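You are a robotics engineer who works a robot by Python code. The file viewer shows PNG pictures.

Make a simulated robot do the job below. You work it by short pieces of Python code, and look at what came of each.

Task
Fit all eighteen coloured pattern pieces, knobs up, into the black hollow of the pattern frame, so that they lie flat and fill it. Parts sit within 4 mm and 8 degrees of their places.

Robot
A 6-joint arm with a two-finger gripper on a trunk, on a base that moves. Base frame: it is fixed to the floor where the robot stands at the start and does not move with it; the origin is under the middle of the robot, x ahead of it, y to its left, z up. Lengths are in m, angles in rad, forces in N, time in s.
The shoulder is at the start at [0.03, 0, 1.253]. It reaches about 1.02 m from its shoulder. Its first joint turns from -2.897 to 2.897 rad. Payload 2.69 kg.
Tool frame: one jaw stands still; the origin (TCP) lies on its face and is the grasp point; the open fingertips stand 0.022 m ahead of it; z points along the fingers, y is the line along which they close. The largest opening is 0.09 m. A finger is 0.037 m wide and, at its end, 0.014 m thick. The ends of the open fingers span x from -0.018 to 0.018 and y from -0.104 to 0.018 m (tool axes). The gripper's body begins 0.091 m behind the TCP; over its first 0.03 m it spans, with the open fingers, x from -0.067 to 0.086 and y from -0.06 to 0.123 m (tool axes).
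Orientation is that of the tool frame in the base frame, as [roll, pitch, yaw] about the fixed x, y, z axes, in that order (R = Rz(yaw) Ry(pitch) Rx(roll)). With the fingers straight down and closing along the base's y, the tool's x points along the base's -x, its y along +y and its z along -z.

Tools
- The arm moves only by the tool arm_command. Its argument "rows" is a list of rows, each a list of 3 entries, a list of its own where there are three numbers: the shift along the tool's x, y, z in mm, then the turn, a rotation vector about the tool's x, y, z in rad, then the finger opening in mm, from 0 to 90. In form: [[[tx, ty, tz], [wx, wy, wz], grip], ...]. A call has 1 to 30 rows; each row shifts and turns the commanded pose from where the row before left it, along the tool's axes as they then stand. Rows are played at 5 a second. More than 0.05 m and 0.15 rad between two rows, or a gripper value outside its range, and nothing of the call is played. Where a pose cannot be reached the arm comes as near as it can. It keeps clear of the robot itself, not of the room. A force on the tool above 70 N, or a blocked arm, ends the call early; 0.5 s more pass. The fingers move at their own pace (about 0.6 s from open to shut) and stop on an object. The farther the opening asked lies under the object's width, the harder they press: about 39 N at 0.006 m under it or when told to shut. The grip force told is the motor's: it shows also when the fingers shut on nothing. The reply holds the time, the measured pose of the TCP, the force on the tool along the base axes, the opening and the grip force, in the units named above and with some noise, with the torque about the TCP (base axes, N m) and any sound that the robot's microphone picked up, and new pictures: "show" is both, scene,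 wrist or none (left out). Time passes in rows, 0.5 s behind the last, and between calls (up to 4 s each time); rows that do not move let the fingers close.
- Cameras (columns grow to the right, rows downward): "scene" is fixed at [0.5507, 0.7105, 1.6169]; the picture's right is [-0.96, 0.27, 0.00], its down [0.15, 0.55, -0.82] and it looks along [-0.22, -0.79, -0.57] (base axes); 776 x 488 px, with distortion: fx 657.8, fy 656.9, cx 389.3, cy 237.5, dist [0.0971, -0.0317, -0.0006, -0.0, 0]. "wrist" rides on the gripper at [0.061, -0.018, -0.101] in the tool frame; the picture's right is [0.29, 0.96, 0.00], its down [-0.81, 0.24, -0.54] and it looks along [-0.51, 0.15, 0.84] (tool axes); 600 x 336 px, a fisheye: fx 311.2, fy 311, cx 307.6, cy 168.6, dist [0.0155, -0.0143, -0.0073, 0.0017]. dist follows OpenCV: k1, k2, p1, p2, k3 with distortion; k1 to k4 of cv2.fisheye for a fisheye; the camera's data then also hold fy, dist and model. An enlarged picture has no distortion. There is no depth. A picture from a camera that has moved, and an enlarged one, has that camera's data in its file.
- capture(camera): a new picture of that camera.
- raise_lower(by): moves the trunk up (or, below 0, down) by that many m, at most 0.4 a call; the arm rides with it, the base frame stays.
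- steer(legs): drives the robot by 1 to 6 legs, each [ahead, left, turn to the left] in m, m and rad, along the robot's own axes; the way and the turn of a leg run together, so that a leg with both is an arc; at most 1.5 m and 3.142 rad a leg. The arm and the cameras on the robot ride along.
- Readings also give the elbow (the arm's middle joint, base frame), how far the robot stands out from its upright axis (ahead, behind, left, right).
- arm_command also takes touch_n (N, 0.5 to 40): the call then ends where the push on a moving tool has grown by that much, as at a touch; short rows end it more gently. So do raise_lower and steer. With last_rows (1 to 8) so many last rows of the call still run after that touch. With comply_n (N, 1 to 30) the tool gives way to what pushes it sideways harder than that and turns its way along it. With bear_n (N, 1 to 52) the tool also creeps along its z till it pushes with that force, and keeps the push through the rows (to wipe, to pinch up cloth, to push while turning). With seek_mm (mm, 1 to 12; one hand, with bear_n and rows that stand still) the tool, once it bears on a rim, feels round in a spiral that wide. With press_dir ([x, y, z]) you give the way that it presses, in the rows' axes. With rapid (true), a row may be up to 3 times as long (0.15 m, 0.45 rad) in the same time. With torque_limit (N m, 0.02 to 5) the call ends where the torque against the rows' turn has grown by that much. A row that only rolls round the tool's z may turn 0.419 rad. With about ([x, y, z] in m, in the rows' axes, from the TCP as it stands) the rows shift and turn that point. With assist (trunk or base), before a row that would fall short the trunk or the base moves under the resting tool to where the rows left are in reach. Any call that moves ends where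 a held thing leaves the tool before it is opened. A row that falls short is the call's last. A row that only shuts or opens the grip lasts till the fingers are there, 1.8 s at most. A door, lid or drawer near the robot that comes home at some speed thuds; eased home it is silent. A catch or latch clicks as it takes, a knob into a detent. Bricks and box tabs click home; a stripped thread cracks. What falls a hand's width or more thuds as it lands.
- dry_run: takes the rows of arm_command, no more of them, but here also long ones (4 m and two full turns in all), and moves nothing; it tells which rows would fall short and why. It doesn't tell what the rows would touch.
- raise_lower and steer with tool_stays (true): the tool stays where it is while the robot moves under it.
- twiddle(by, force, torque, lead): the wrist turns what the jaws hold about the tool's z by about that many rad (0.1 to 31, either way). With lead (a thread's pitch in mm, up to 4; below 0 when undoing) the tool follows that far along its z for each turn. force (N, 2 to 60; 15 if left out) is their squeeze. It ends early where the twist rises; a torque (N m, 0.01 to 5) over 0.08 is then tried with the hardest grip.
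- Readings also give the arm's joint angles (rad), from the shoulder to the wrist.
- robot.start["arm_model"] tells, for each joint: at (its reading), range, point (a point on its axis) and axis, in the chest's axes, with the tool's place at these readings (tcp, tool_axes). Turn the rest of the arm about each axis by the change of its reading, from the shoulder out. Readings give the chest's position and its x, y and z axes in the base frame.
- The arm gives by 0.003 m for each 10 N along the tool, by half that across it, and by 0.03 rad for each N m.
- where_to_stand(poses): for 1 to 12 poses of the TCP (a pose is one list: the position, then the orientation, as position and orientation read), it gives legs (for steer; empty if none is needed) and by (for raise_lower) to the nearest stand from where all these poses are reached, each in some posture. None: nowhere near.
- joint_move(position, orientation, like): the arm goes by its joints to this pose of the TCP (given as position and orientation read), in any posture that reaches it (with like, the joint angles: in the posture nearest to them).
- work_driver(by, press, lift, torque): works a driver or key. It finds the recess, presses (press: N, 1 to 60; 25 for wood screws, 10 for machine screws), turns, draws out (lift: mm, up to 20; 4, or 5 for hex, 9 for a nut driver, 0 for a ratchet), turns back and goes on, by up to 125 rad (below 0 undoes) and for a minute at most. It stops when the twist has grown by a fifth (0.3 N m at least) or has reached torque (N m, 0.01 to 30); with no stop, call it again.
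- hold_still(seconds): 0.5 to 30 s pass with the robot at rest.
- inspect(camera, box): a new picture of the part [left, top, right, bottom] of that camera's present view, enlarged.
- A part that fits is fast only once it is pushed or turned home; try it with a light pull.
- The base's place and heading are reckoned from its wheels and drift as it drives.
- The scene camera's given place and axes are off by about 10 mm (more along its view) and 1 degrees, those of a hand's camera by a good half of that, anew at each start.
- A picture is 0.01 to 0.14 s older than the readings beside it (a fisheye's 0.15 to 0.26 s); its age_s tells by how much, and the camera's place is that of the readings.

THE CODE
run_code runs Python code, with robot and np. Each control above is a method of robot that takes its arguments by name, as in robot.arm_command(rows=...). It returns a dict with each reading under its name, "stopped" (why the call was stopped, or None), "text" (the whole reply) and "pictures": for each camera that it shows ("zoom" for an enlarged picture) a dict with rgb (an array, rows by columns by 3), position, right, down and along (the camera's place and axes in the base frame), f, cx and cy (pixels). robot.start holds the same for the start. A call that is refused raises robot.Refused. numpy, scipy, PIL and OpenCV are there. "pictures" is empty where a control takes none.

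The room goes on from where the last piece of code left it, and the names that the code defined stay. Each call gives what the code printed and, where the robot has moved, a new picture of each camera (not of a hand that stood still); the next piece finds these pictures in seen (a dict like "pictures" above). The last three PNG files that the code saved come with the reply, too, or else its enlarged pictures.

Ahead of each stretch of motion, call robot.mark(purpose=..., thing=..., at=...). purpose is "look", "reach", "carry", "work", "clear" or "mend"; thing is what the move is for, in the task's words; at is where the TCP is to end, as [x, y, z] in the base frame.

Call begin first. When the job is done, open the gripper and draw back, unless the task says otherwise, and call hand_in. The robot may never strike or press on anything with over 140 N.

Request:
begin()

```text
The code runs in /workdir/runs/start0.
time_s: 0.0
position: [-0.0138, -0.4584, 1.0775]
orientation: [3.139, -0.001, 3.141]
contact_force: [0.3, -0.6, -0.2]
wrist_torque: [-0.01, 0.01, -0.01]
finger_gap: 0.0901
grip_force: 0.0
joint angles: [1.665, 0.447, 0.0, 2.087, 0.0, 0.606, -1.665]
elbow: [0.0114, -0.2101, 1.6003]
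trunk travel left (down, up): [-0.322, 0.218]
robot x, y, heading: [0.0045, 0.003, 0.007]
stands out: [0.27, 0.27, 0.27, 0.565]
chest position: [0.0003, -0.0022, 1.2532]
chest axes: [[1.0, 0.0, -0.0002], [0.0, 1.0, 0.0024], [0.0002, -0.0024, 1.0]]
at 0 s; pictures: scene, wrist
```

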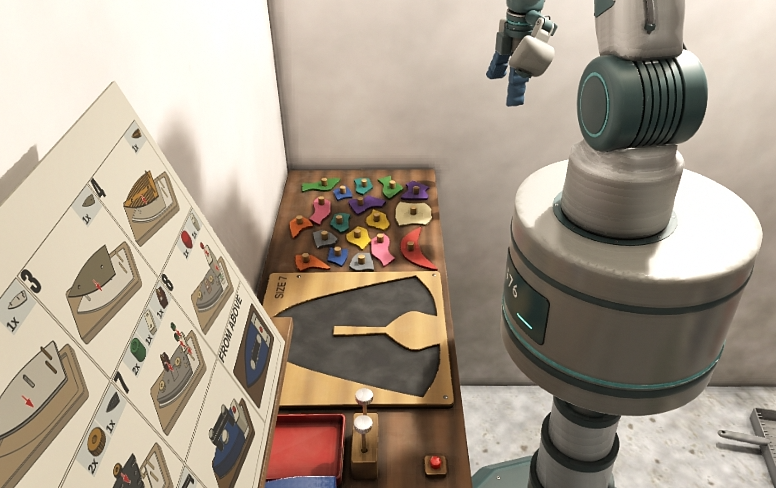

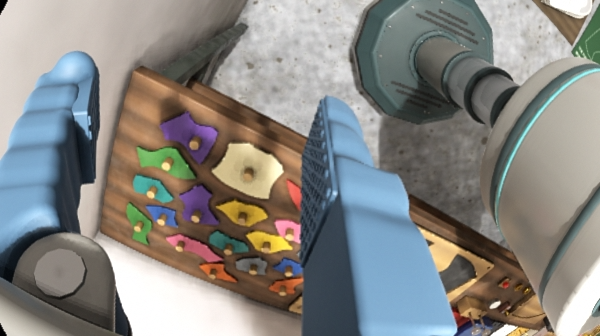

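```python
import os, json, pickle
print(robot.start.keys())
print({k:v for k,v in robot.start.items() if k not in('pictures','text')})
for k,p in robot.start['pictures'].items():
    print(k,{a:b for a,b in p.items() if a!='rgb'})
r1=robot.inspect(camera='scene',box=[270,160,460,280])
r2=robot.inspect(camera='scene',box=[250,260,470,415])
for r in (r1,r2):
    print(r['text']); print({a:b for a,b in r['pictures']['zoom'].items() if a!='rgb'}, r['pictures']['zoom']['rgb'].shape)
print(os.listdir('.'))
```

```text
dict_keys(['stopped', 'text', 'time_s', 'position', 'orientation', 'contact_force', 'wrist_torque', 'finger_gap', 'grip_force', 'joint angles', 'elbow', 'trunk travel left (down, up)', 'robot x, y, heading', 'stands out', 'chest position', 'chest axes', 'pictures', 'arm_model'])
{'stopped': None, 'time_s': 0.0, 'position': [-0.0138, -0.4584, 1.0775], 'orientation': [3.139, -0.001, 3.141], 'contact_force': [0.3, -0.6, -0.2], 'wrist_torque': [-0.01, 0.01, -0.01], 'finger_gap': 0.0901, 'grip_force': 0.0, 'joint angles': [1.665, 0.447, 0.0, 2.087, 0.0, 0.606, -1.665], 'elbow': [0.0114, -0.2101, 1.6003], 'trunk travel left (down, up)': [-0.322, 0.218], 'robot x, y, heading': [0.0045, 0.003, 0.007], 'stands out': [0.27, 0.27, 0.27, 0.565], 'chest position': [0.0003, -0.0022, 1.2532], 'chest axes': [[1.0, 0.0, -0.0002], [0.0, 1.0, 0.0024], [0.0002, -0.0024, 1.0]], 'arm_model': {'at': [1.66522, 0.44628, 0.0, 2.08811, 0.0, 0.6058, -1.66522], 'range': [[-2.86234, 2.86234], [-1.46608, 2.05949], [0.0, 0.0], [0.03491, 2.56563], [-2.86234, 2.86234], [-2.00713, 2.00713], [-3.00197, 3.00197]], 'point': [[0.0298, 0.0026, -0.1725], [0.0298, 0.003, 0.0007], [0.0248, -0.049, 0.1106], [0.0099, -0.206, 0.35], [0.0004, -0.3065, 0.2744], [-0.0133, -0.4516, 0.0656], [-0.0133, -0.4519, -0.0044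]], 'axis': [[0.0002, -0.0024, -1.0], [0.9955, -0.0943, 0.0004], [0.0, 0.0, 0.0], [0.9955, -0.0943, 0.0004], [-0.0536, -0.57, -0.8199], [0.9955, -0.0943, 0.0004], [0.0001, -0.0037, -1.0]], 'slides': [False, False, False, False, False, False, False], 'tcp': [-0.0133, -0.4525, -0.1724], 'tool_axes': [[-1.0, 0.0, -0.0001], [0.0, 1.0, -0.0037], [0.0001, -0.0037, -1.0]]}}
scene {'position': array([0.5507, 0.7105, 1.6169]), 'right': array([-0.9637,  0.267 ,  0.    ]), 'down': array([ 0.1525,  0.5504, -0.8209]), 'along': array([-0.2192, -0.7911, -0.5711]), 'f': 657.8, 'cx': 389.3, 'cy': 237.5, 'fy': 656.9, 'dist': array([ 0.0971, -0.0317, -0.0006, -0.    ,  0.    ]), 'model': 'radial', 'age_s': 0.1}
wrist {'position': array([-0.0752, -0.4755,  1.1787]), 'right': array([-0.2875,  0.9578,  0.0021]), 'down': array([0.8096, 0.2418, 0.5349]), 'along': array([ 0.5118,  0.1555, -0.8449]), 'f': 311.2, 'cx': 307.6, 'cy': 168.6, 'fy': 311.0, 'dist': array([ 0.0155, -0.0143, -0.0073,  0.0017]), 'model': 'fisheye', 'age_s': 0.235}
4.06 times; it has an f, cx and cy of its own
{'position': array([0.5507, 0.7105, 1.6169]), 'right': array([-0.9637,  0.267 ,  0.    ]), 'down': array([ 0.1525,  0.5504, -0.8209]), 'along': array([-0.2192, -0.7911, -0.5711]), 'f': 2671.9, 'cx': 486.0, 'cy': 314.6, 'age_s': 0.1} (487, 776, 3)
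3.16 times; it has an f, cx and cy of its own
{'position': array([0.5507, 0.7105, 1.6169]), 'right': array([-0.9637,  0.267 ,  0.    ]), 'down': array([ 0.1525,  0.5504, -0.8209]), 'along': array([-0.2192, -0.7911, -0.5711]), 'f': 2079.9, 'cx': 479.7, 'cy': -71.0, 'age_s': 0.1} (487, 776, 3)
['now.json', '.link', '.new', '.mark', '.shown', 'printed.txt', 'pics']
at 0 s; pictures: 002_zoom.png, 003_zoom.png
```

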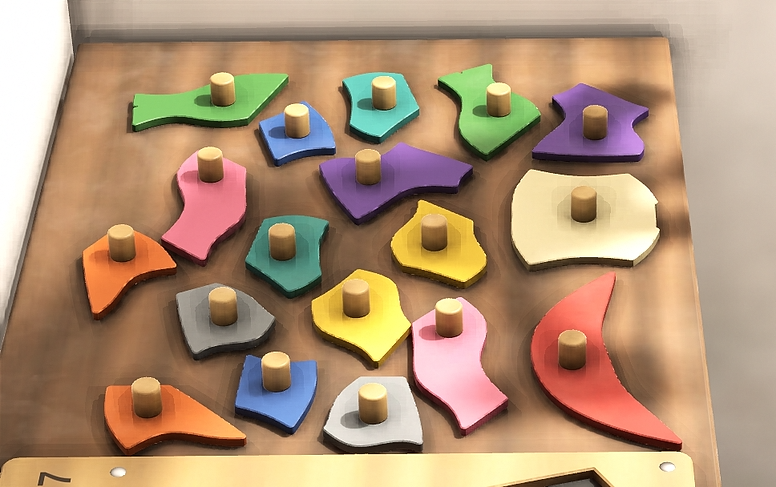

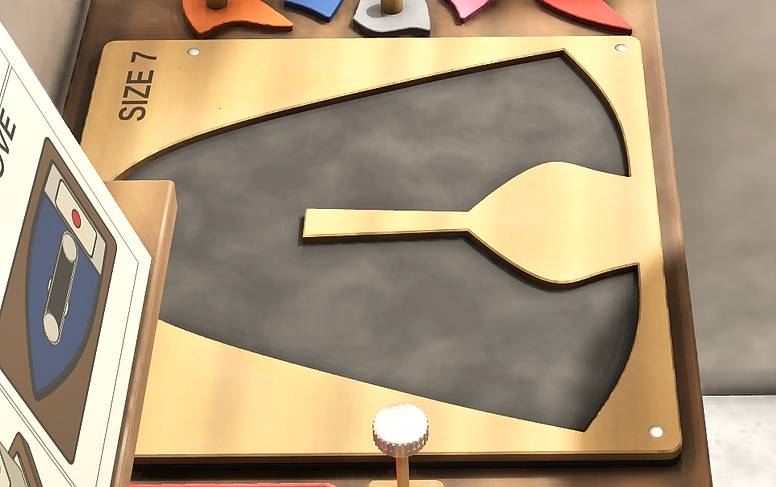

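```python
import cv2
from PIL import Image
from scipy.spatial.transform import Rotation as Rot
S0=robot.start['pictures']['scene']; W0=robot.start['pictures']['wrist']
def zoom(cam,box):
    return robot.inspect(camera=cam,box=[int(b) for b in box])['pictures']['zoom']
ZW1=zoom('wrist',[90,50,330,290])
ZW2=zoom('wrist',[400,190,600,336])
print({a:b for a,b in ZW1.items() if a!='rgb'},ZW1['rgb'].shape)
ZS=zoom('scene',[200,250,500,488])
```

```text
{'position': array([-0.0752, -0.4755,  1.1787]), 'right': array([-0.2875,  0.9578,  0.0021]), 'down': array([0.8096, 0.2418, 0.5349]), 'along': array([ 0.5118,  0.1555, -0.8449]), 'f': 607.1, 'cx': 548.9, 'cy': 295.8, 'age_s': 0.235} (600, 600, 3)
at 0 s; pictures: 004_zoom.png, 005_zoom.png, 006_zoom.png
```

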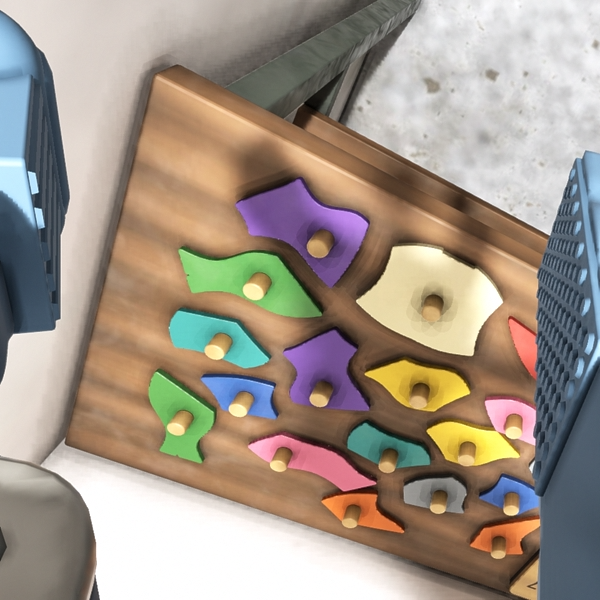

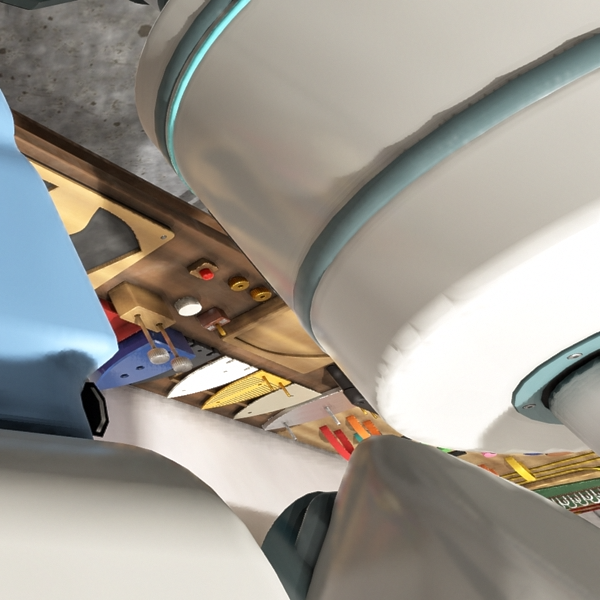

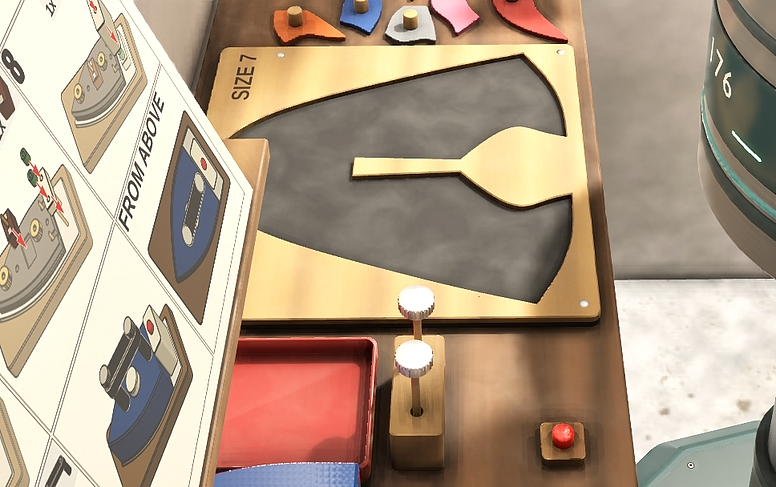

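```python
Z1=r1['pictures']['zoom']; Z2=r2['pictures']['zoom']
def camR(c): return np.array([c['right'],c['down'],c['along']]).T
def rays(c,uv):
    uv=np.atleast_2d(np.array(uv,float))
    fy=c.get('fy',c['f'])
    K=np.array([[c['f'],0,c['cx']],[0,fy,c['cy']],[0,0,1]])
    m=c.get('model')
    if m=='fisheye':
        xy=(uv-[c['cx'],c['cy']])/[c['f'],fy]
        td=np.linalg.norm(xy,axis=1); t=td.copy(); k=c['dist']
        for i in range(10):
            t2=t*t
            f=t*(1+k[0]*t2+k[1]*t2**2+k[2]*t2**3+k[3]*t2**4)-td
            df=1+3*k[0]*t2+5*k[1]*t2**2+7*k[2]*t2**3+9*k[3]*t2**4
            t-=f/df
        d=np.c_[xy/np.maximum(td,1e-9)[:,None]*np.sin(t)[:,None],np.cos(t)]
    elif m=='radial':
        xy=cv2.undistortPoints(uv[:,None,:],K,np.array(c['dist']))[:,0]
        d=np.c_[xy,np.ones(len(xy))]
    else:
        d=np.c_[(uv-[c['cx'],c['cy']])/[c['f'],fy],np.ones(len(uv))]
    d=d@camR(c).T
    return d/np.linalg.norm(d,axis=1)[:,None]
def proj(c,P):
    P=np.atleast_2d(np.array(P,float))
    q=(P-c['position'])@camR(c)
    fy=c.get('fy',c['f']); m=c.get('model')
    if m=='fisheye':
        r=np.linalg.norm(q[:,:2],axis=1); t=np.arctan2(r,q[:,2]); k=c['dist']; t2=t*t
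        td=t*(1+k[0]*t2+k[1]*t2**2+k[2]*t2**3+k[3]*t2**4)
        xy=q[:,:2]/np.maximum(r,1e-9)[:,None]*td[:,None]
    else:
        xy=q[:,:2]/q[:,2:]
        if m=='radial':
            k1,k2,p1,p2,k3=c['dist']; x,y=xy.T; r2=x*x+y*y; s=1+k1*r2+k2*r2**2+k3*r2**3
            xy=np.c_[x*s+2*p1*x*y+p2*(r2+2*x*x),y*s+p1*(r2+2*y*y)+2*p2*x*y]
    return xy*[c['f'],fy]+[c['cx'],c['cy']]
def onz(c,uv,z):
    d=rays(c,uv); t=(z-c['position'][2])/d[:,2]
    return c['position']+d*t[:,None]
def tri(obs):
    A=np.zeros((3,3)); b=np.zeros(3)
    for c,uv in obs:
        d=rays(c,uv)[0]; M=np.eye(3)-np.outer(d,d); A+=M; b+=M@c['position']
    P=np.linalg.solve(A,b)
    e=[np.linalg.norm(np.cross(P-c['position'],rays(c,uv)[0])) for c,uv in obs]
    return P,e
names=['greenL','blueA','tealA','greenB','purpleA','pinkA','purpleB','cream','yellowA','tealB','orangeA','greyA','yellowB','pinkB','red','orangeB','blueB','greyB']
ks=[(222,80),(297,111),(384,83),(499,90),(595,112),(209,154),(368,157),(583,194),(434,221),(282,231),(120,232),(222,294),(356,286),(449,306),(572,338),(145,385),(276,359),(373,391)]
kw={0:(177,426),1:(238,408),2:(215,350),3:(254,290),4:(318,246),5:(279,464),6:(319,398),7:(431,312),8:(419,401),9:(386,466),10:(349,521),11:(437,507),12:(466,458),13:(513,432),15:(498,553),16:(511,509)}
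for i,w in kw.items():
    P,e=tri([(Z1,ks[i]),(ZW1,w)]); print(names[i],P.round(4),np.round(e,4))
```

```text
greenL [ 0.3343 -0.6556  0.8303] [0.0007 0.0007]
blueA [ 0.2996 -0.6095  0.8306] [0.0016 0.0016]
tealA [ 0.2442 -0.6254  0.8324] [0.0022 0.0022]
greenB [ 0.1823 -0.5994  0.8335] [0.0035 0.0035]
purpleA [ 0.1362 -0.5614  0.8331] [0.0042 0.0042]
pinkA [ 0.3569 -0.5769  0.829 ] [0.0007 0.0007]
purpleB [ 0.2718 -0.5509  0.8297] [0.0022 0.0022]
cream [ 0.1678 -0.4832  0.8298] [0.0042 0.0042]
yellowA [ 0.2529 -0.4775  0.8294] [0.0027 0.0027]
tealB [ 0.3338 -0.4914  0.8278] [0.002 0.002]
orangeA [ 0.4177 -0.5135  0.8265] [0.0004 0.0004]
greyA [ 0.3759 -0.4413  0.8263] [0.001 0.001]
yellowB [ 0.3071 -0.4299  0.8269] [0.0018 0.0018]
pinkB [ 0.2655 -0.3999  0.8273] [0.0031 0.0031]
orangeB [ 0.4276 -0.3737  0.8245] [0.0003 0.0003]
blueB [ 0.3606 -0.3779  0.8255] [0.0013 0.0013]
at 0 s; pictures: none, as the robot has not moved
```

```python
def ortho(c,x0,x1,y0,y1,z,res):
    # image: up = +x, right = -y  (view from above)
    xs=np.arange(x1,x0,-res); ys=np.arange(y1,y0,-res)
    X,Y=np.meshgrid(xs,ys,indexing='ij')
    P=np.c_[X.ravel(),Y.ravel(),np.full(X.size,z)]
    uv=proj(c,P).astype(np.float32)
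    return cv2.remap(c['rgb'],uv[:,0].reshape(X.shape),uv[:,1].reshape(X.shape),cv2.INTER_CUBIC)
def save(n,a): Image.fromarray(a).save(n)
def grid(im,x0,x1,y0,y1,res,step=0.1):
    im=im.copy()
    for x in np.arange(np.ceil(x0/step)*step,x1,step):
        r=int((x1-x)/res); cv2.line(im,(0,r),(im.shape[1],r),(0,255,255),1); cv2.putText(im,'x%.2f'%x,(2,r-2),0,0.4,(255,0,0),1)
    for y in np.arange(np.ceil(y0/step)*step,y1,step):
        r=int((y1-y)/res); cv2.line(im,(r,0),(r,im.shape[0]),(0,255,255),1); cv2.putText(im,'y%.2f'%y,(r+2,12),0,0.4,(255,0,0),1)
    return im
b=(-0.1,0.8,-0.85,0.45)
save('a.png',grid(ortho(S0,*b,0.805,0.001),*b,0.001))
```

```text
at 0 s; pictures: a.png
```

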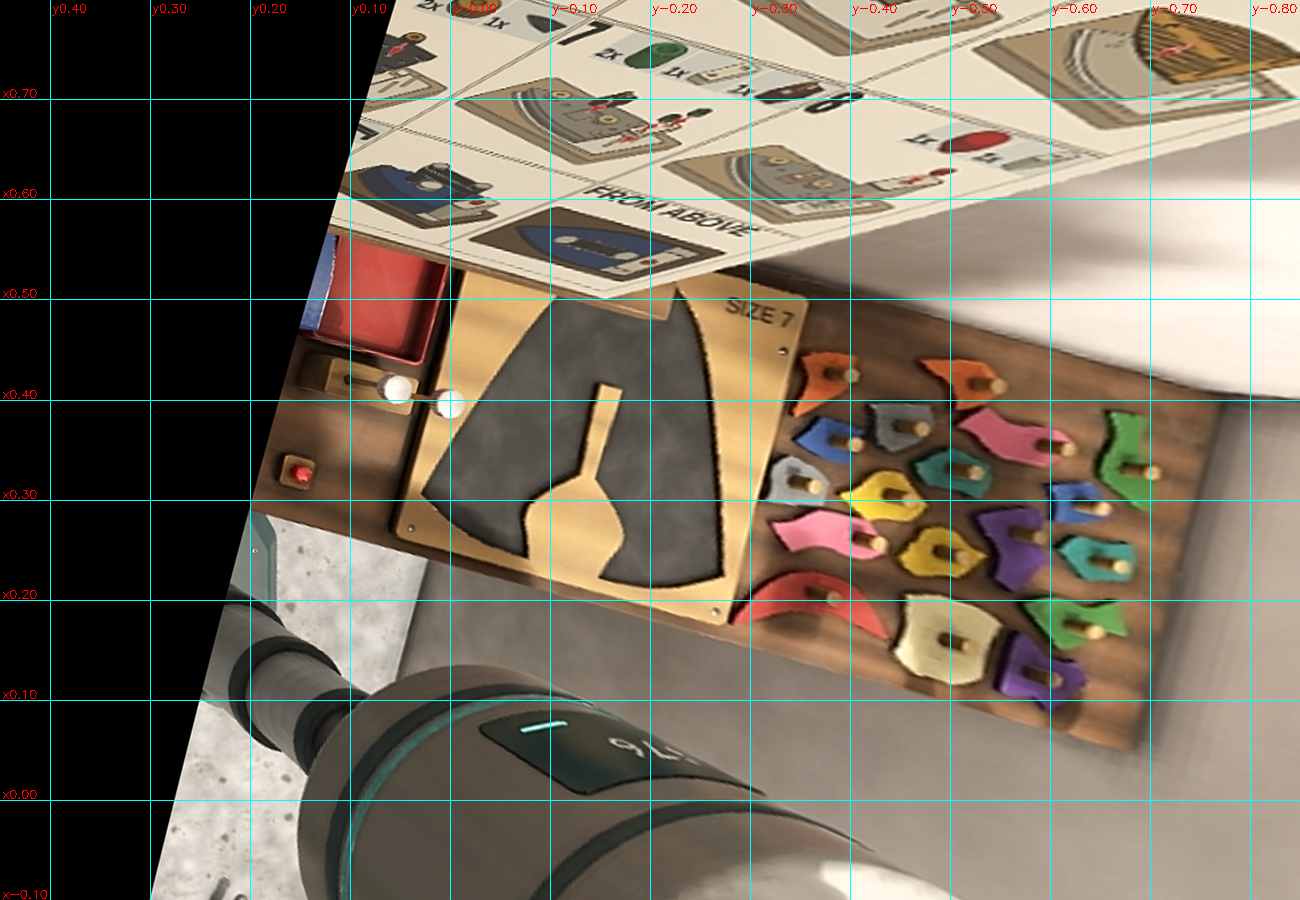

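```python
def avgzoom(cam,box,n=2):
    zs=[zoom(cam,box) for i in range(n)]
    z=dict(zs[0]); z['rgb']=np.clip(np.mean([a['rgb'].astype(np.float32) for a in zs],0)+0.5,0,255).astype(np.uint8)
    z['diff']=np.abs(zs[0]['rgb'].astype(float)-zs[-1]['rgb']).mean()
    return z
SZ=[]
for y in (155,205,255,305,345):
    for x in (250,300,345):
        SZ.append(avgzoom('scene',[x,y,x+128,y+80],1))
print([ (z['f'],z['rgb'].shape) for z in SZ[:3]])
def mosaic(cs,x0,x1,y0,y1,z,res,fr=None):
    xs=x1-res*np.arange(int(round((x1-x0)/res))); ys=y1-res*np.arange(int(round((y1-y0)/res)))
    X,Y=np.meshgrid(xs,ys,indexing='ij')
    P=np.c_[X.ravel(),Y.ravel(),np.full(X.size,z)]
    if fr is not None: P=P@fr[0].T+fr[1]
    acc=np.zeros(X.shape+(3,),np.float32); W=np.zeros(X.shape,np.float32)
    for c in cs:
        uv=proj(c,P).astype(np.float32); u=uv[:,0].reshape(X.shape); v=uv[:,1].reshape(X.shape)
        h,w=c['rgb'].shape[:2]
        wt=np.clip(np.minimum(np.minimum(u-2,w-3-u),np.minimum(v-2,h-3-v)),0,60)
        wt*=(((P-c['position'])@c['along'])>0).reshape(X.shape)
        acc+=cv2.remap(c['rgb'],u,v,cv2.INTER_CUBIC).astype(np.float32)*wt[...,None]; W+=wt
    return np.clip(acc/np.maximum(W,1e-6)[...,None],0,255).astype(np.uint8)
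save('a.png',mosaic(SZ,0.05,0.5,-0.75,-0.25,0.810,0.0004))
save('b.png',mosaic(SZ,0.15,0.6,-0.4,0.1,0.810,0.0004))
save('c.png',SZ[4]['rgb'])
```

```text
[(4006.6, (487, 776, 3)), (3995.0, (487, 776, 3)), (3992.4, (487, 776, 3))]
at 0 s; pictures: a.png, b.png, c.png
```

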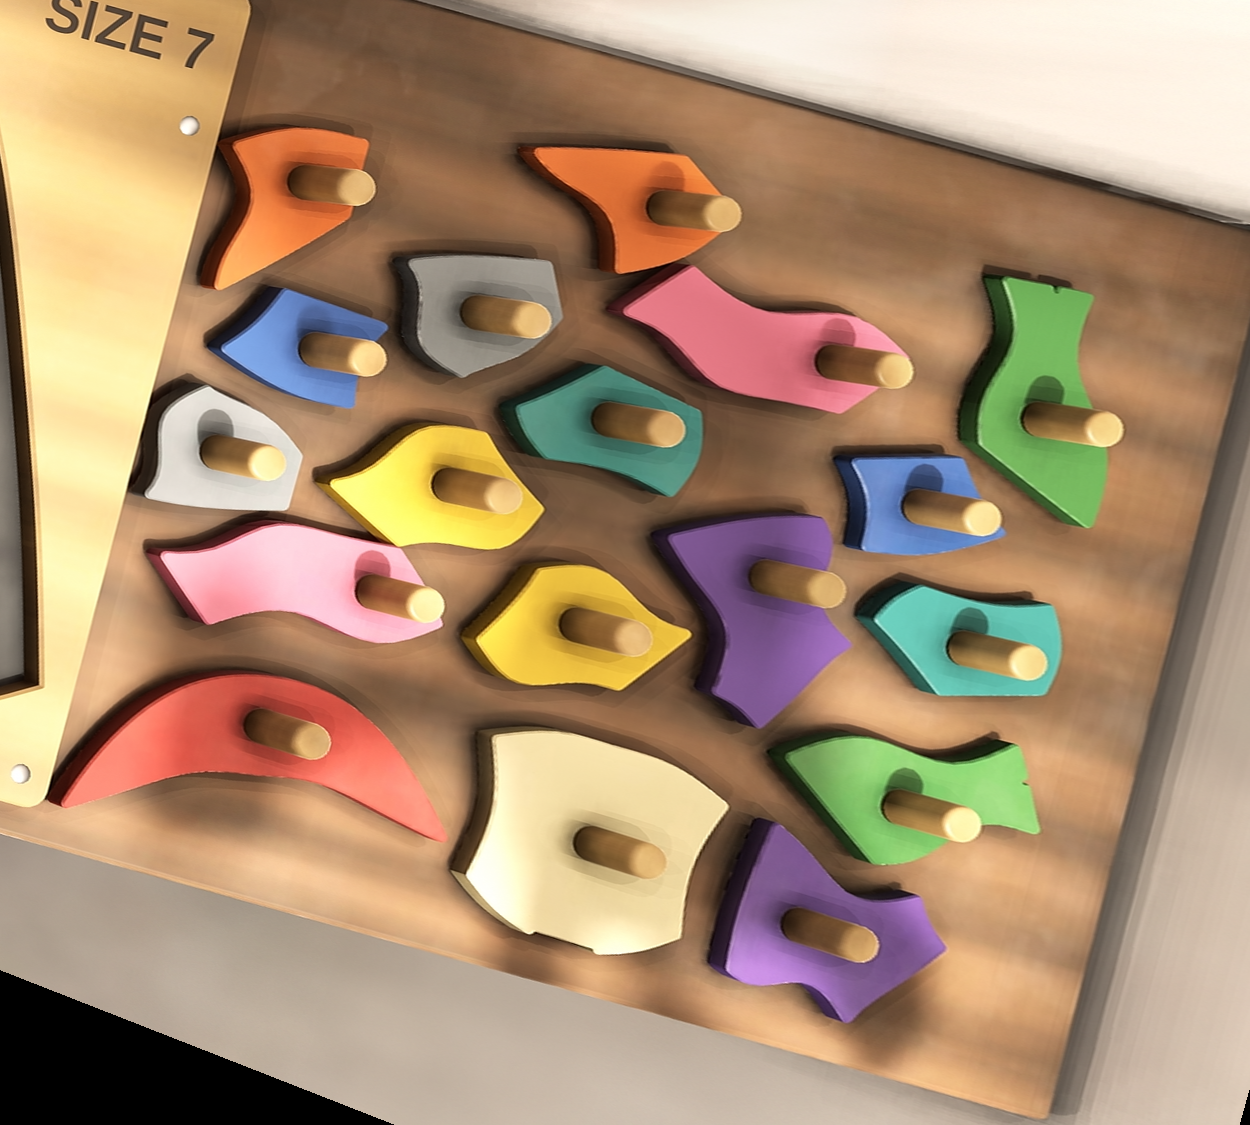

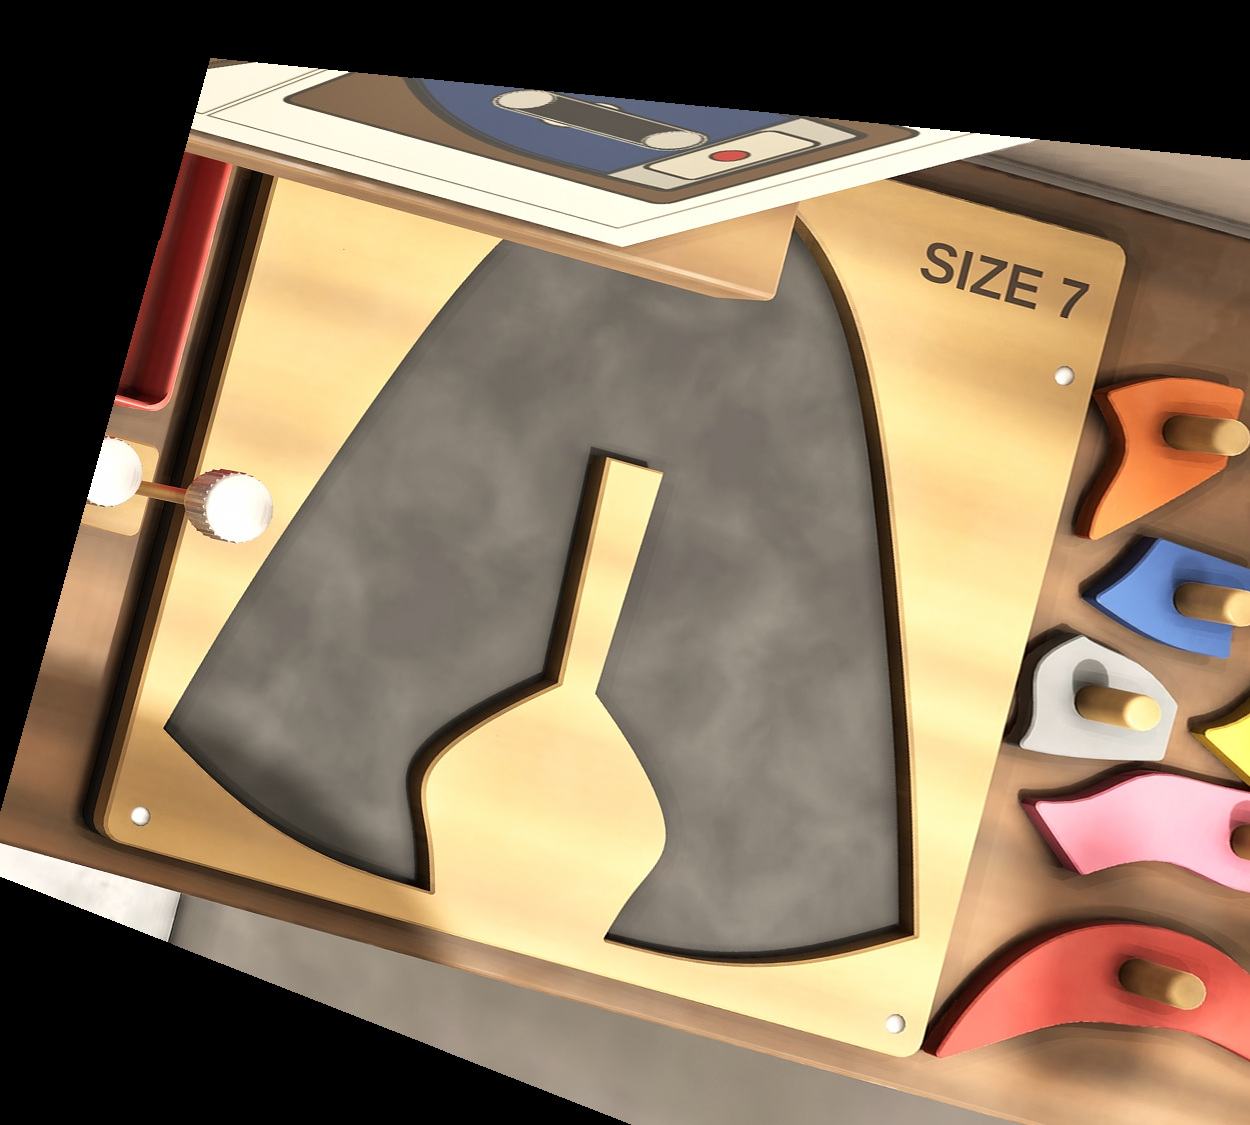

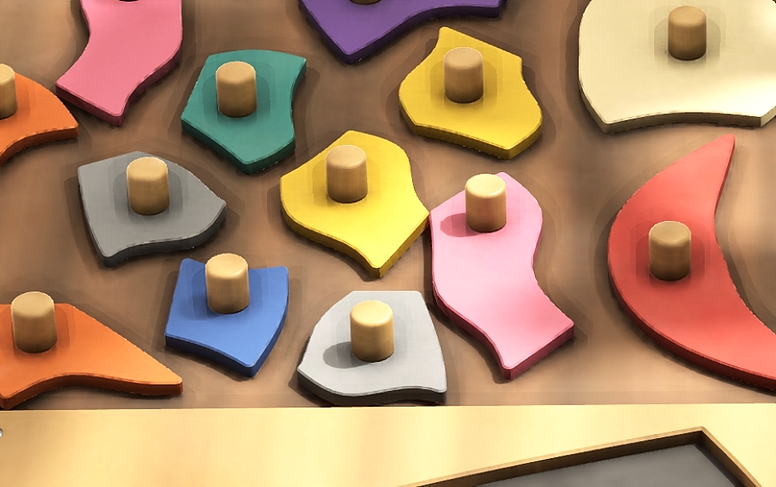

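```python
RES=0.00025
bA=(0.05,0.5,-0.75,-0.25)
MA=mosaic(SZ,*bA,0.810,RES)
# rough hand traces (0.4 mm px of a.png): corners first-class, each edge a list of points
T={
'orangeB':[[(232,143),(270,131),(310,128),(369,139)],[(369,139),(360,180),(351,219)],[(351,219),(285,254),(218,290),],[(218,290),(215,280),(238,238),(249,195),(244,165),(232,143)]],
'orangeA':[[(533,149),(610,151),(689,156)],[(689,156),(715,188),(738,222)],[(738,222),(700,250),(660,266),(617,273)],[(617,273),(613,238),(596,204),(565,176),(533,149)]],
'greyA':[[(408,258),(480,255),(552,261)],[(552,261),(557,290),(562,318)],[(562,318),(520,352),(463,377)],[(463,377),(432,353),(417,325),(420,290),(408,258)]],
'greyB':[[(145,497),(215,508),(289,510)],[(289,510),(296,482),(302,454)],[(302,454),(265,415),(210,387)],[(210,387),(177,404),(160,435),(157,470),(145,497)]],
'blueB':[[(284,289),(335,305),(388,325)],[(388,325),(362,360),(353,407)],[(353,407),(285,388),(221,349)],[(221,349),(258,322),(284,289)]],
'blueA':[[(850,458),(907,456),(963,457)],[(963,457),(978,498),(1004,534)],[(1004,534),(935,551),(862,551)],[(862,551),(864,502),(850,458)]],
'tealB':[[(604,365),(650,386),(702,410)],[(702,410),(698,455),(673,496)],[(673,496),(610,468),(540,458)],[(540,458),(523,435),(515,404)],[(515,404),(560,386),(604,365)]],
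'tealA':[[(934,695),(990,696),(1046,695)],[(1046,695),(1061,650),(1052,604)],[(1052,604),(985,602),(920,585)],[(920,585),(893,597),(873,618)],[(873,618),(905,655),(934,695)]],
'yellowB':[[(329,486),(375,460),(405,433),(445,425),(487,433)],[(487,433),(512,472),(544,509)],[(544,509),(525,532),(499,548)],[(499,548),(450,545),(397,543)],[(397,543),(365,511),(329,486)]],
'yellowA':[[(691,635),(645,605),(615,576),(580,565),(537,568)],[(537,568),(510,604),(476,637)],[(476,637),(490,663),(513,684)],[(513,684),(565,685),(621,690)],[(621,690),(655,660),(691,635)]],
'pinkA':[[(694,266),(740,298),(790,312),(830,312),(866,315)],[(866,315),(895,336),(913,362)],[(913,362),(878,390),(843,413)],[(843,413),(780,401),(722,386)],[(722,386),(690,365),(660,335),(622,313)],[(622,313),(658,290),(694,266)]],
'pinkB':[[(204,624),(255,611),(305,615),(345,630),(375,642)],[(375,642),(412,639),(442,628)],[(442,628),(422,587),(400,548)],[(400,548),(340,533),(282,524)],[(282,524),(245,532),(205,547),(160,552)],[(160,552),(182,588),(204,624)]],
'greenL':[[(1001,278),(1050,286),(1093,293)],[(1093,293),(1079,350),(1088,400),(1106,455),(1103,495),(1092,528)],[(1092,528),(1035,487),(977,447)],[(977,447),(981,395),(1007,345),(1009,310),(1001,278)]],
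'greenB':[[(1018,743),(1029,788),(1040,833)],[(1040,833),(985,827),(945,843),(915,858),(878,865)],[(878,865),(832,811),(785,757)],[(785,757),(830,739),(880,743),(930,760),(975,757),(1018,743)]],
'purpleB':[[(668,535),(745,519),(825,518)],[(825,518),(833,555),(830,600),(850,647)],[(850,647),(803,686),(761,728)],[(761,728),(735,712),(712,688)],[(712,688),(722,640),(702,590),(668,535)]],
'purpleA':[[(774,821),(742,895),(726,972)],[(726,972),(760,985),(810,989),(848,1021)],[(848,1021),(895,983),(946,949)],[(946,949),(935,921),(918,895)],[(918,895),(865,900),(825,870),(774,821)]],
'cream':[[(494,735),(570,733),(650,757),(729,805)],[(729,805),(695,865),(681,937)],[(681,937),(640,951),(596,953)],[(596,953),(594,948),(535,932),(531,934)],[(531,934),(495,908),(466,874)],[(466,874),(490,810),(494,735)]],
'red':[[(62,805),(120,735),(185,688),(250,674),(330,690),(395,755),(446,841)],[(446,841),(380,806),(310,783),(230,772),(150,782),(62,805)]],
}
KB={'orangeB':(307,183),'orangeA':(666,207),'greyA':(479,313),'greyB':(219,453),'blueB':(318,351),'blueA':(922,509),'tealB':(610,421),'tealA':(966,650),'yellowB':(450,486),'yellowA':(579,627),'pinkA':(834,363),'pinkB':(374,595),'greenL':(1041,420),'greenB':(901,807),'purpleB':(768,578),'purpleA':(799,926),'cream':(592,846),'red':(262,726)}
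from scipy.interpolate import CubicSpline
def spl(pts,n=None,step=None):
    p=np.array(pts,float); s=np.r_[0,np.cumsum(np.linalg.norm(np.diff(p,axis=0),axis=1))]
    if n is None: n=max(3,int(s[-1]/step))
    return CubicSpline(s,p,bc_type='not-a-knot')(np.linspace(0,s[-1],n+1))
def a2w(p): p=np.array(p,float); return np.c_[0.5-p[...,1]*0.0004,-0.25-p[...,0]*0.0004]
P0={n:np.vstack([a2w(spl(e,step=2.5))[:-1] for e in T[n]]) for n in T}
K0={n:a2w([KB[n]])[0] for n in KB}
def w2p(P,b,res): P=np.atleast_2d(P); return np.c_[(b[3]-P[:,1])/res,(b[1]-P[:,0])/res]
im=MA.copy()
for n in P0:
    cv2.polylines(im,[(w2p(P0[n],bA,RES)*16).astype(np.int32)],True,(0,0,0),1,cv2.LINE_AA,4)
    cv2.circle(im,tuple((w2p(K0[n],bA,RES)[0]).astype(int)),int(0.007/RES),(0,0,255),1)
save('a.png',im[150:1700,50:1850])
def area(P): return 0.5*np.sum(P[:,0]*np.roll(P[:,1],-1)-P[:,1]*np.roll(P[:,0],-1))
print({n:round(area(P0[n])*1e6) for n in P0}, sum(abs(area(P0[n])) for n in P0)*1e6)
```

```text
{'orangeB': -2270, 'orangeA': -2236, 'greyA': -2230, 'greyB': 2247, 'blueB': -1728, 'blueA': -1784, 'tealB': -2407, 'tealA': 2440, 'yellowB': -2704, 'yellowA': 2774, 'pinkA': -3500, 'pinkB': 3369, 'greenL': -3297, 'greenB': -3157, 'purpleB': -3739, 'purpleA': 3642, 'cream': -6559, 'red': -4387} 54470.9970410885
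at 0 s; pictures: a.png
```

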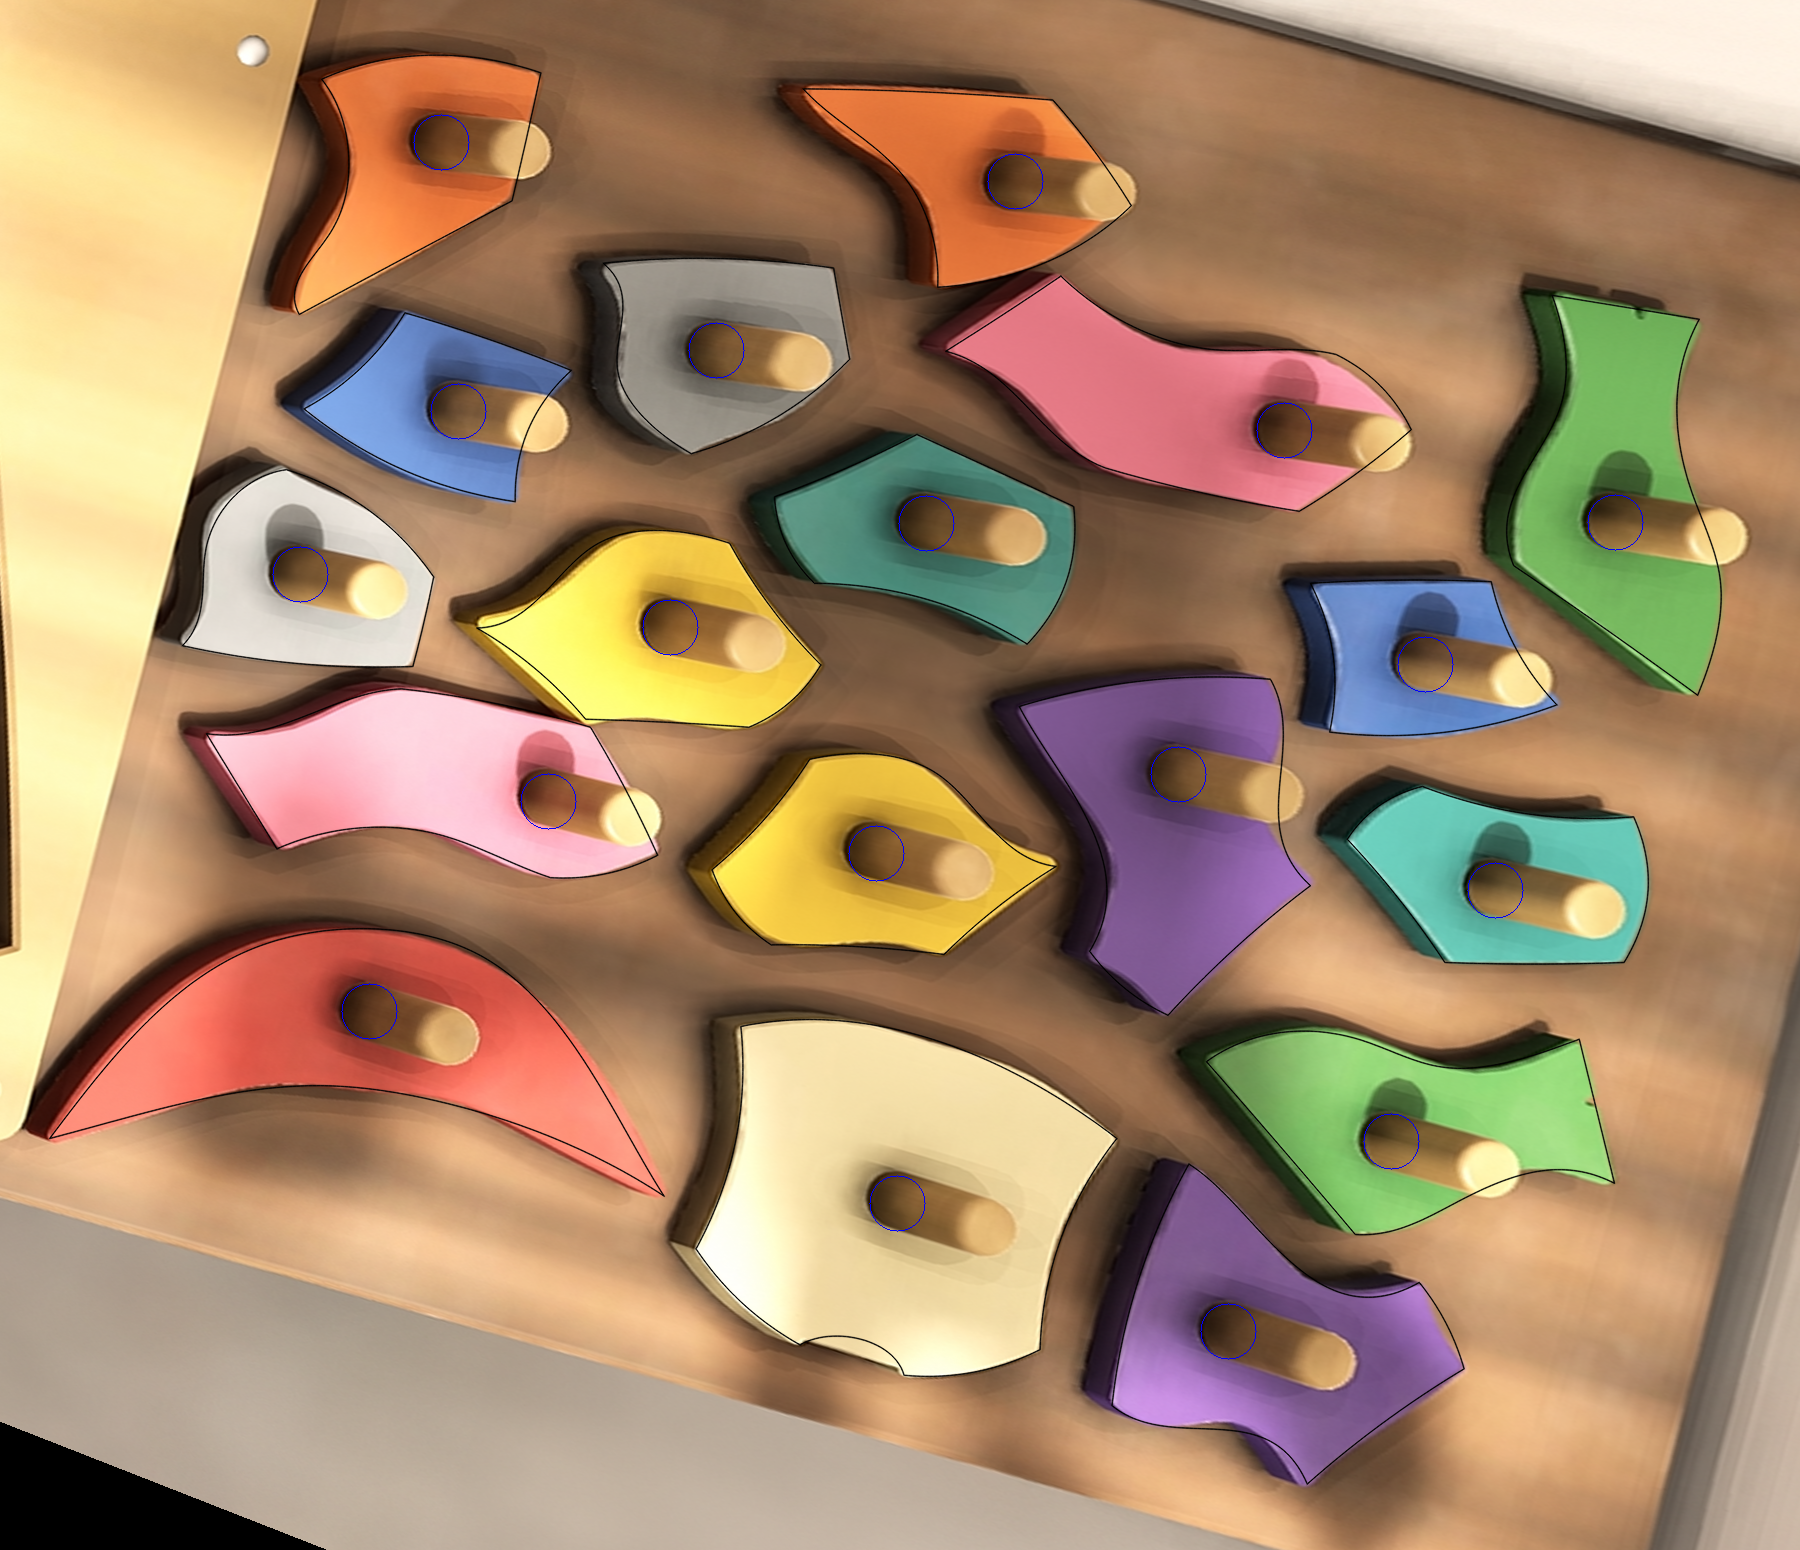

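```python
def b2w(p): p=np.array(p,float); return np.c_[0.6-p[...,1]*0.0004,0.1-p[...,0]*0.0004]
HT=[[(502,240),(560,183),(620,150),(690,143),(750,168),(797,213),(835,268),(862,340),(881,450),(897,600),(908,770),(915,936)],
[(915,936),(830,958),(750,964),(670,957),(605,938)],[(605,938),(635,898),(660,862),(665,825),(648,775),(620,728),(596,693)],
[(596,693),(663,474)],[(663,474),(608,458)],[(608,458),(558,684)],[(558,684),(500,710),(450,743),(425,780),(427,830),(432,891)],
[(432,891),(330,858),(240,803),(164,728)],[(164,728),(245,590),(330,465),(420,342),(502,240)]]
H0=np.vstack([b2w(spl(e,step=2.5))[:-1] for e in HT]); print(area(H0)*1e6)
T['cream'][3]=[(596,953),(594,948)]; T['cream'].insert(4,[(594,948),(535,932)]); T['cream'].insert(5,[(535,932),(531,934)])
P0={n:np.vstack([a2w(spl(e,step=2.5))[:-1] for e in T[n]]) for n in T}
for n in P0:
    if area(P0[n])<0: P0[n]=P0[n][::-1]
def R2(a): return np.array([[np.cos(a),-np.sin(a)],[np.sin(a),np.cos(a)]])
from scipy import ndimage as ndi
bH=(0.16,0.60,-0.36,0.10); rr=0.001
shp=(440,460)
def fill(P,b=bH,res=rr,shape=shp):
    m=np.zeros(shape,np.uint8); cv2.fillPoly(m,[(w2p(P,b,res)*16).round().astype(np.int32)],1,cv2.LINE_8,4); return m
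def cands(free,n,top=3):
    sd=ndi.distance_transform_edt(free)-ndi.distance_transform_edt(1-free)
    F=np.where(sd>0,np.exp(-(np.maximum(sd-1.8,0)/1.3)**2),1-(np.minimum(-sd,6)/1.2)**2).astype(np.float32)
    L=P0[n]-K0[n]; out=[]
    for a in np.radians(np.arange(0,360,1.5)):
        q=L@R2(a).T; c=np.round(-q[:,::-1]/rr).astype(int); mn=c.min(0); c-=mn
        k=np.zeros((c[:,1].max()+1,c[:,0].max()+1),np.float32); np.add.at(k,(c[:,1],c[:,0]),1)
        s=cv2.matchTemplate(F,k,cv2.TM_CCORR); _,v,_,loc=cv2.minMaxLoc(s)
        p=np.array(loc)-mn
        out.append((v/len(L),v,a,np.array([bH[1]-p[1]*rr,bH[3]-p[0]*rr])))
    out.sort(key=lambda t:-t[0]); return out[0]
import time
t=time.time(); free=fill(H0); sol={}
while len(sol)<18:
    cs={n:cands(free,n) for n in names if n not in sol}
    o=sorted(cs,key=lambda n:-cs[n][0]); n=o[0]
    print([(m,round(cs[m][0],2)) for m in o[:3]],round(time.time()-t))
    sol[n]=(cs[n][2],cs[n][3]); free=free*(1-fill((P0[n]-K0[n])@R2(sol[n][0]).T+sol[n][1]))
    free=cv2.morphologyEx(free,cv2.MORPH_OPEN,np.ones((3,3),np.uint8))
    if time.time()-t>100: break
COL={'green':(80,170,70),'blue':(70,110,210),'teal':(50,170,160),'purple':(130,70,180),'pink':(240,130,160),'cream':(235,220,170),'yellow':(245,205,50),'orange':(240,120,50),'grey':(160,160,160),'red':(220,70,60)}
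def col(n): return [v for k,v in COL.items() if n.startswith(k)][0]
def drawsol(sol,P,K,H,res=0.0004,b=bH):
    im=np.full((int((b[1]-b[0])/res),int((b[3]-b[2])/res),3),255,np.uint8)
    pl=lambda Q:(w2p(Q,b,res)*16).round().astype(np.int32)
    cv2.fillPoly(im,[pl(H)],(0,0,0),cv2.LINE_AA,4)
    for n,(a,p) in sol.items():
        cv2.fillPoly(im,[pl((P[n]-K[n])@R2(a).T+p)],col(n),cv2.LINE_AA,4)
    for n,(a,p) in sol.items():
        c=w2p(p,b,res)[0].astype(int); cv2.circle(im,tuple(c),int(0.007/res),(90,60,20),1); cv2.putText(im,n,tuple(c+[-30,35]),0,0.5,(0,0,0),1)
    return im
save('a.png',drawsol(sol,P0,K0,H0))
```

```text
-58761.084994715966
[('red', 0.5), ('blueB', 0.49), ('greyB', 0.45)] 24
[('blueB', 0.49), ('greyB', 0.45), ('purpleB', 0.45)] 48
[('greyB', 0.47), ('purpleB', 0.45), ('orangeA', 0.45)] 69
[('purpleB', 0.45), ('orangeA', 0.45), ('orangeB', 0.45)] 83
[('greyA', 0.58), ('tealA', 0.52), ('orangeA', 0.45)] 102
at 0 s; pictures: a.png
```

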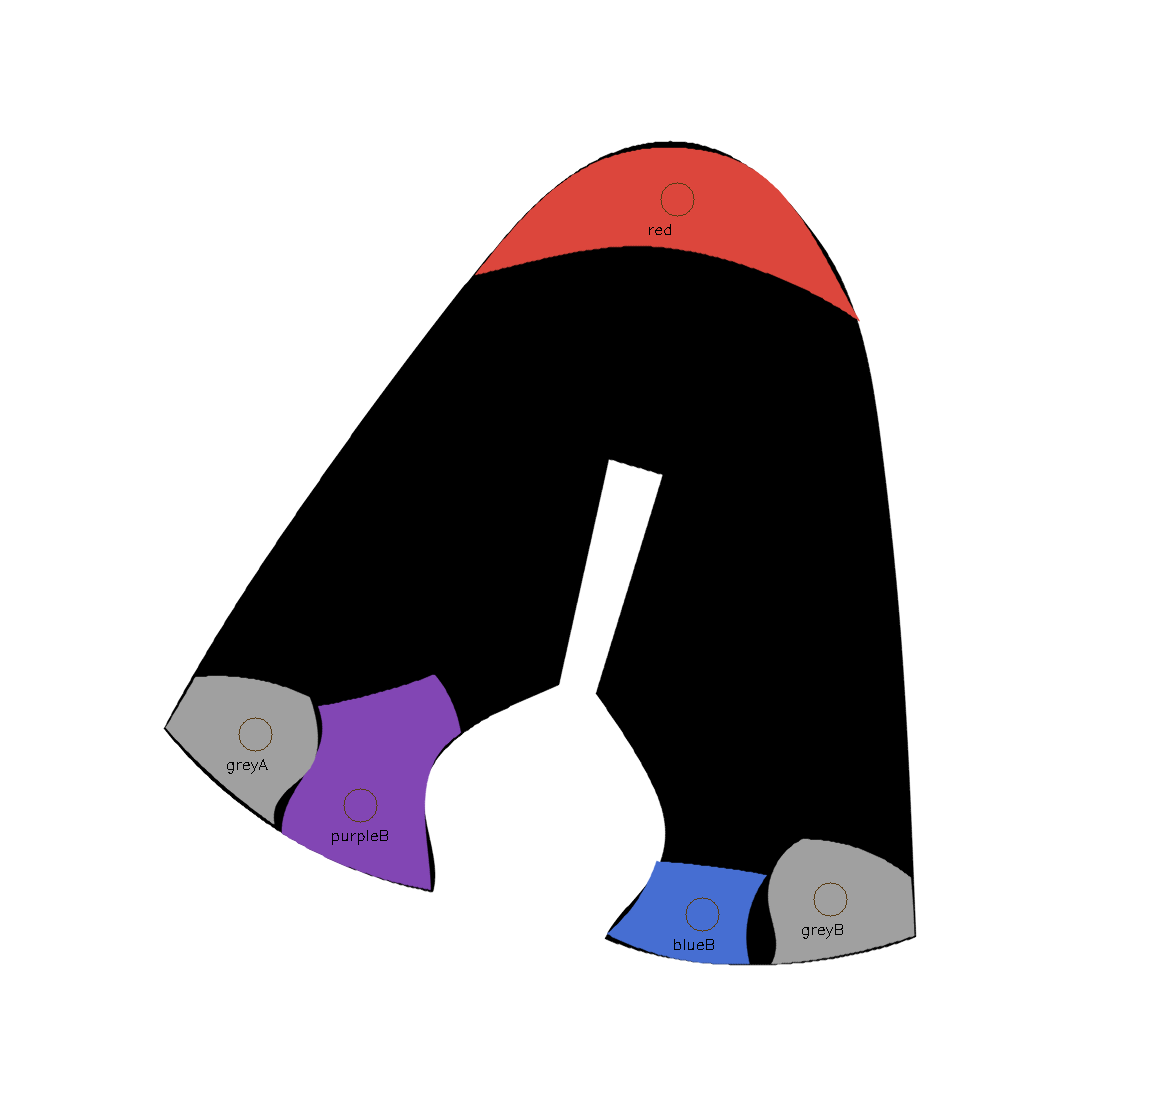

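```python
del sol['blueB']
def mkfree(sol):
    f=fill(H0)
    for n in sol: f=f*(1-fill((P0[n]-K0[n])@R2(sol[n][0]).T+sol[n][1]))
    return cv2.morphologyEx(f,cv2.MORPH_OPEN,np.ones((4,4),np.uint8))
def cands(free,n):
    sd=ndi.distance_transform_edt(free)-ndi.distance_transform_edt(1-free)
    F=np.where(sd>0,np.exp(-(np.maximum(sd-3.0,0)/1.3)**2),1-(np.minimum(-sd,6)/1.2)**2).astype(np.float32)
    rs,cs_=np.nonzero(free); r0,c0=max(rs.min()-5,0),max(cs_.min()-5,0); F=F[r0:rs.max()+6,c0:cs_.max()+6]
    L=P0[n]-K0[n]; out=[]
    for a in np.radians(np.arange(0,360,2.5)):
        q=L@R2(a).T; c=np.round(-q[:,::-1]/rr).astype(int); mn=c.min(0); c-=mn
        k=np.zeros((c[:,1].max()+1,c[:,0].max()+1),np.float32); np.add.at(k,(c[:,1],c[:,0]),1)
        if k.shape[0]>F.shape[0] or k.shape[1]>F.shape[1]: continue
        s=cv2.matchTemplate(F,k,cv2.TM_CCORR); _,v,_,loc=cv2.minMaxLoc(s)
        p=np.array(loc)-mn+[c0,r0]
        out.append((v/len(L),v,a,np.array([bH[1]-p[1]*rr,bH[3]-p[0]*rr])))
    out.sort(key=lambda t:-t[0]); return out[0]
for n in ('purpleA','cream'):
    c=cands(mkfree(sol),n); sol[n]=c[2:]; print(n,c)
t=time.time()
while len(sol)<18:
    free=mkfree(sol)
    cs={n:cands(free,n) for n in names if n not in sol}
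    o=sorted(cs,key=lambda n:-cs[n][0]); n=o[0]
    print([(m,round(cs[m][0],2)) for m in o[:3]],round(time.time()-t))
    sol[n]=cs[n][2:]
    if time.time()-t>100: break
save('a.png',drawsol(sol,P0,K0,H0))
```

```text
purpleA (0.6306559244791666, 162.709228515625, np.float64(1.7453292519943295), array([ 0.24 , -0.184]))
cream (0.3500170585436699, 109.205322265625, np.float64(0.2617993877991494), array([ 0.457, -0.158]))
[('blueB', 0.58), ('tealA', 0.55), ('tealB', 0.55)] 5
[('tealA', 0.55), ('tealB', 0.55), ('blueA', 0.53)] 9
[('tealB', 0.55), ('blueA', 0.54), ('pinkA', 0.53)] 13
[('pinkB', 0.64), ('blueA', 0.54), ('pinkA', 0.53)] 16
[('greenB', 0.67), ('orangeA', 0.54), ('blueA', 0.54)] 19
[('blueA', 0.59), ('yellowB', 0.54), ('pinkA', 0.53)] 22
[('yellowB', 0.64), ('pinkA', 0.53), ('yellowA', 0.5)] 24
[('pinkA', 0.53), ('orangeA', 0.49), ('orangeB', 0.44)] 26
[('greenL', 0.65), ('orangeB', 0.54), ('orangeA', 0.49)] 27
[('yellowA', 0.54), ('orangeA', 0.49), ('orangeB', 0.46)] 29
[('orangeA', -3.42), ('orangeB', -5.5)] 30
[('orangeB', -6.53)] 31
at 0 s; pictures: a.png
```

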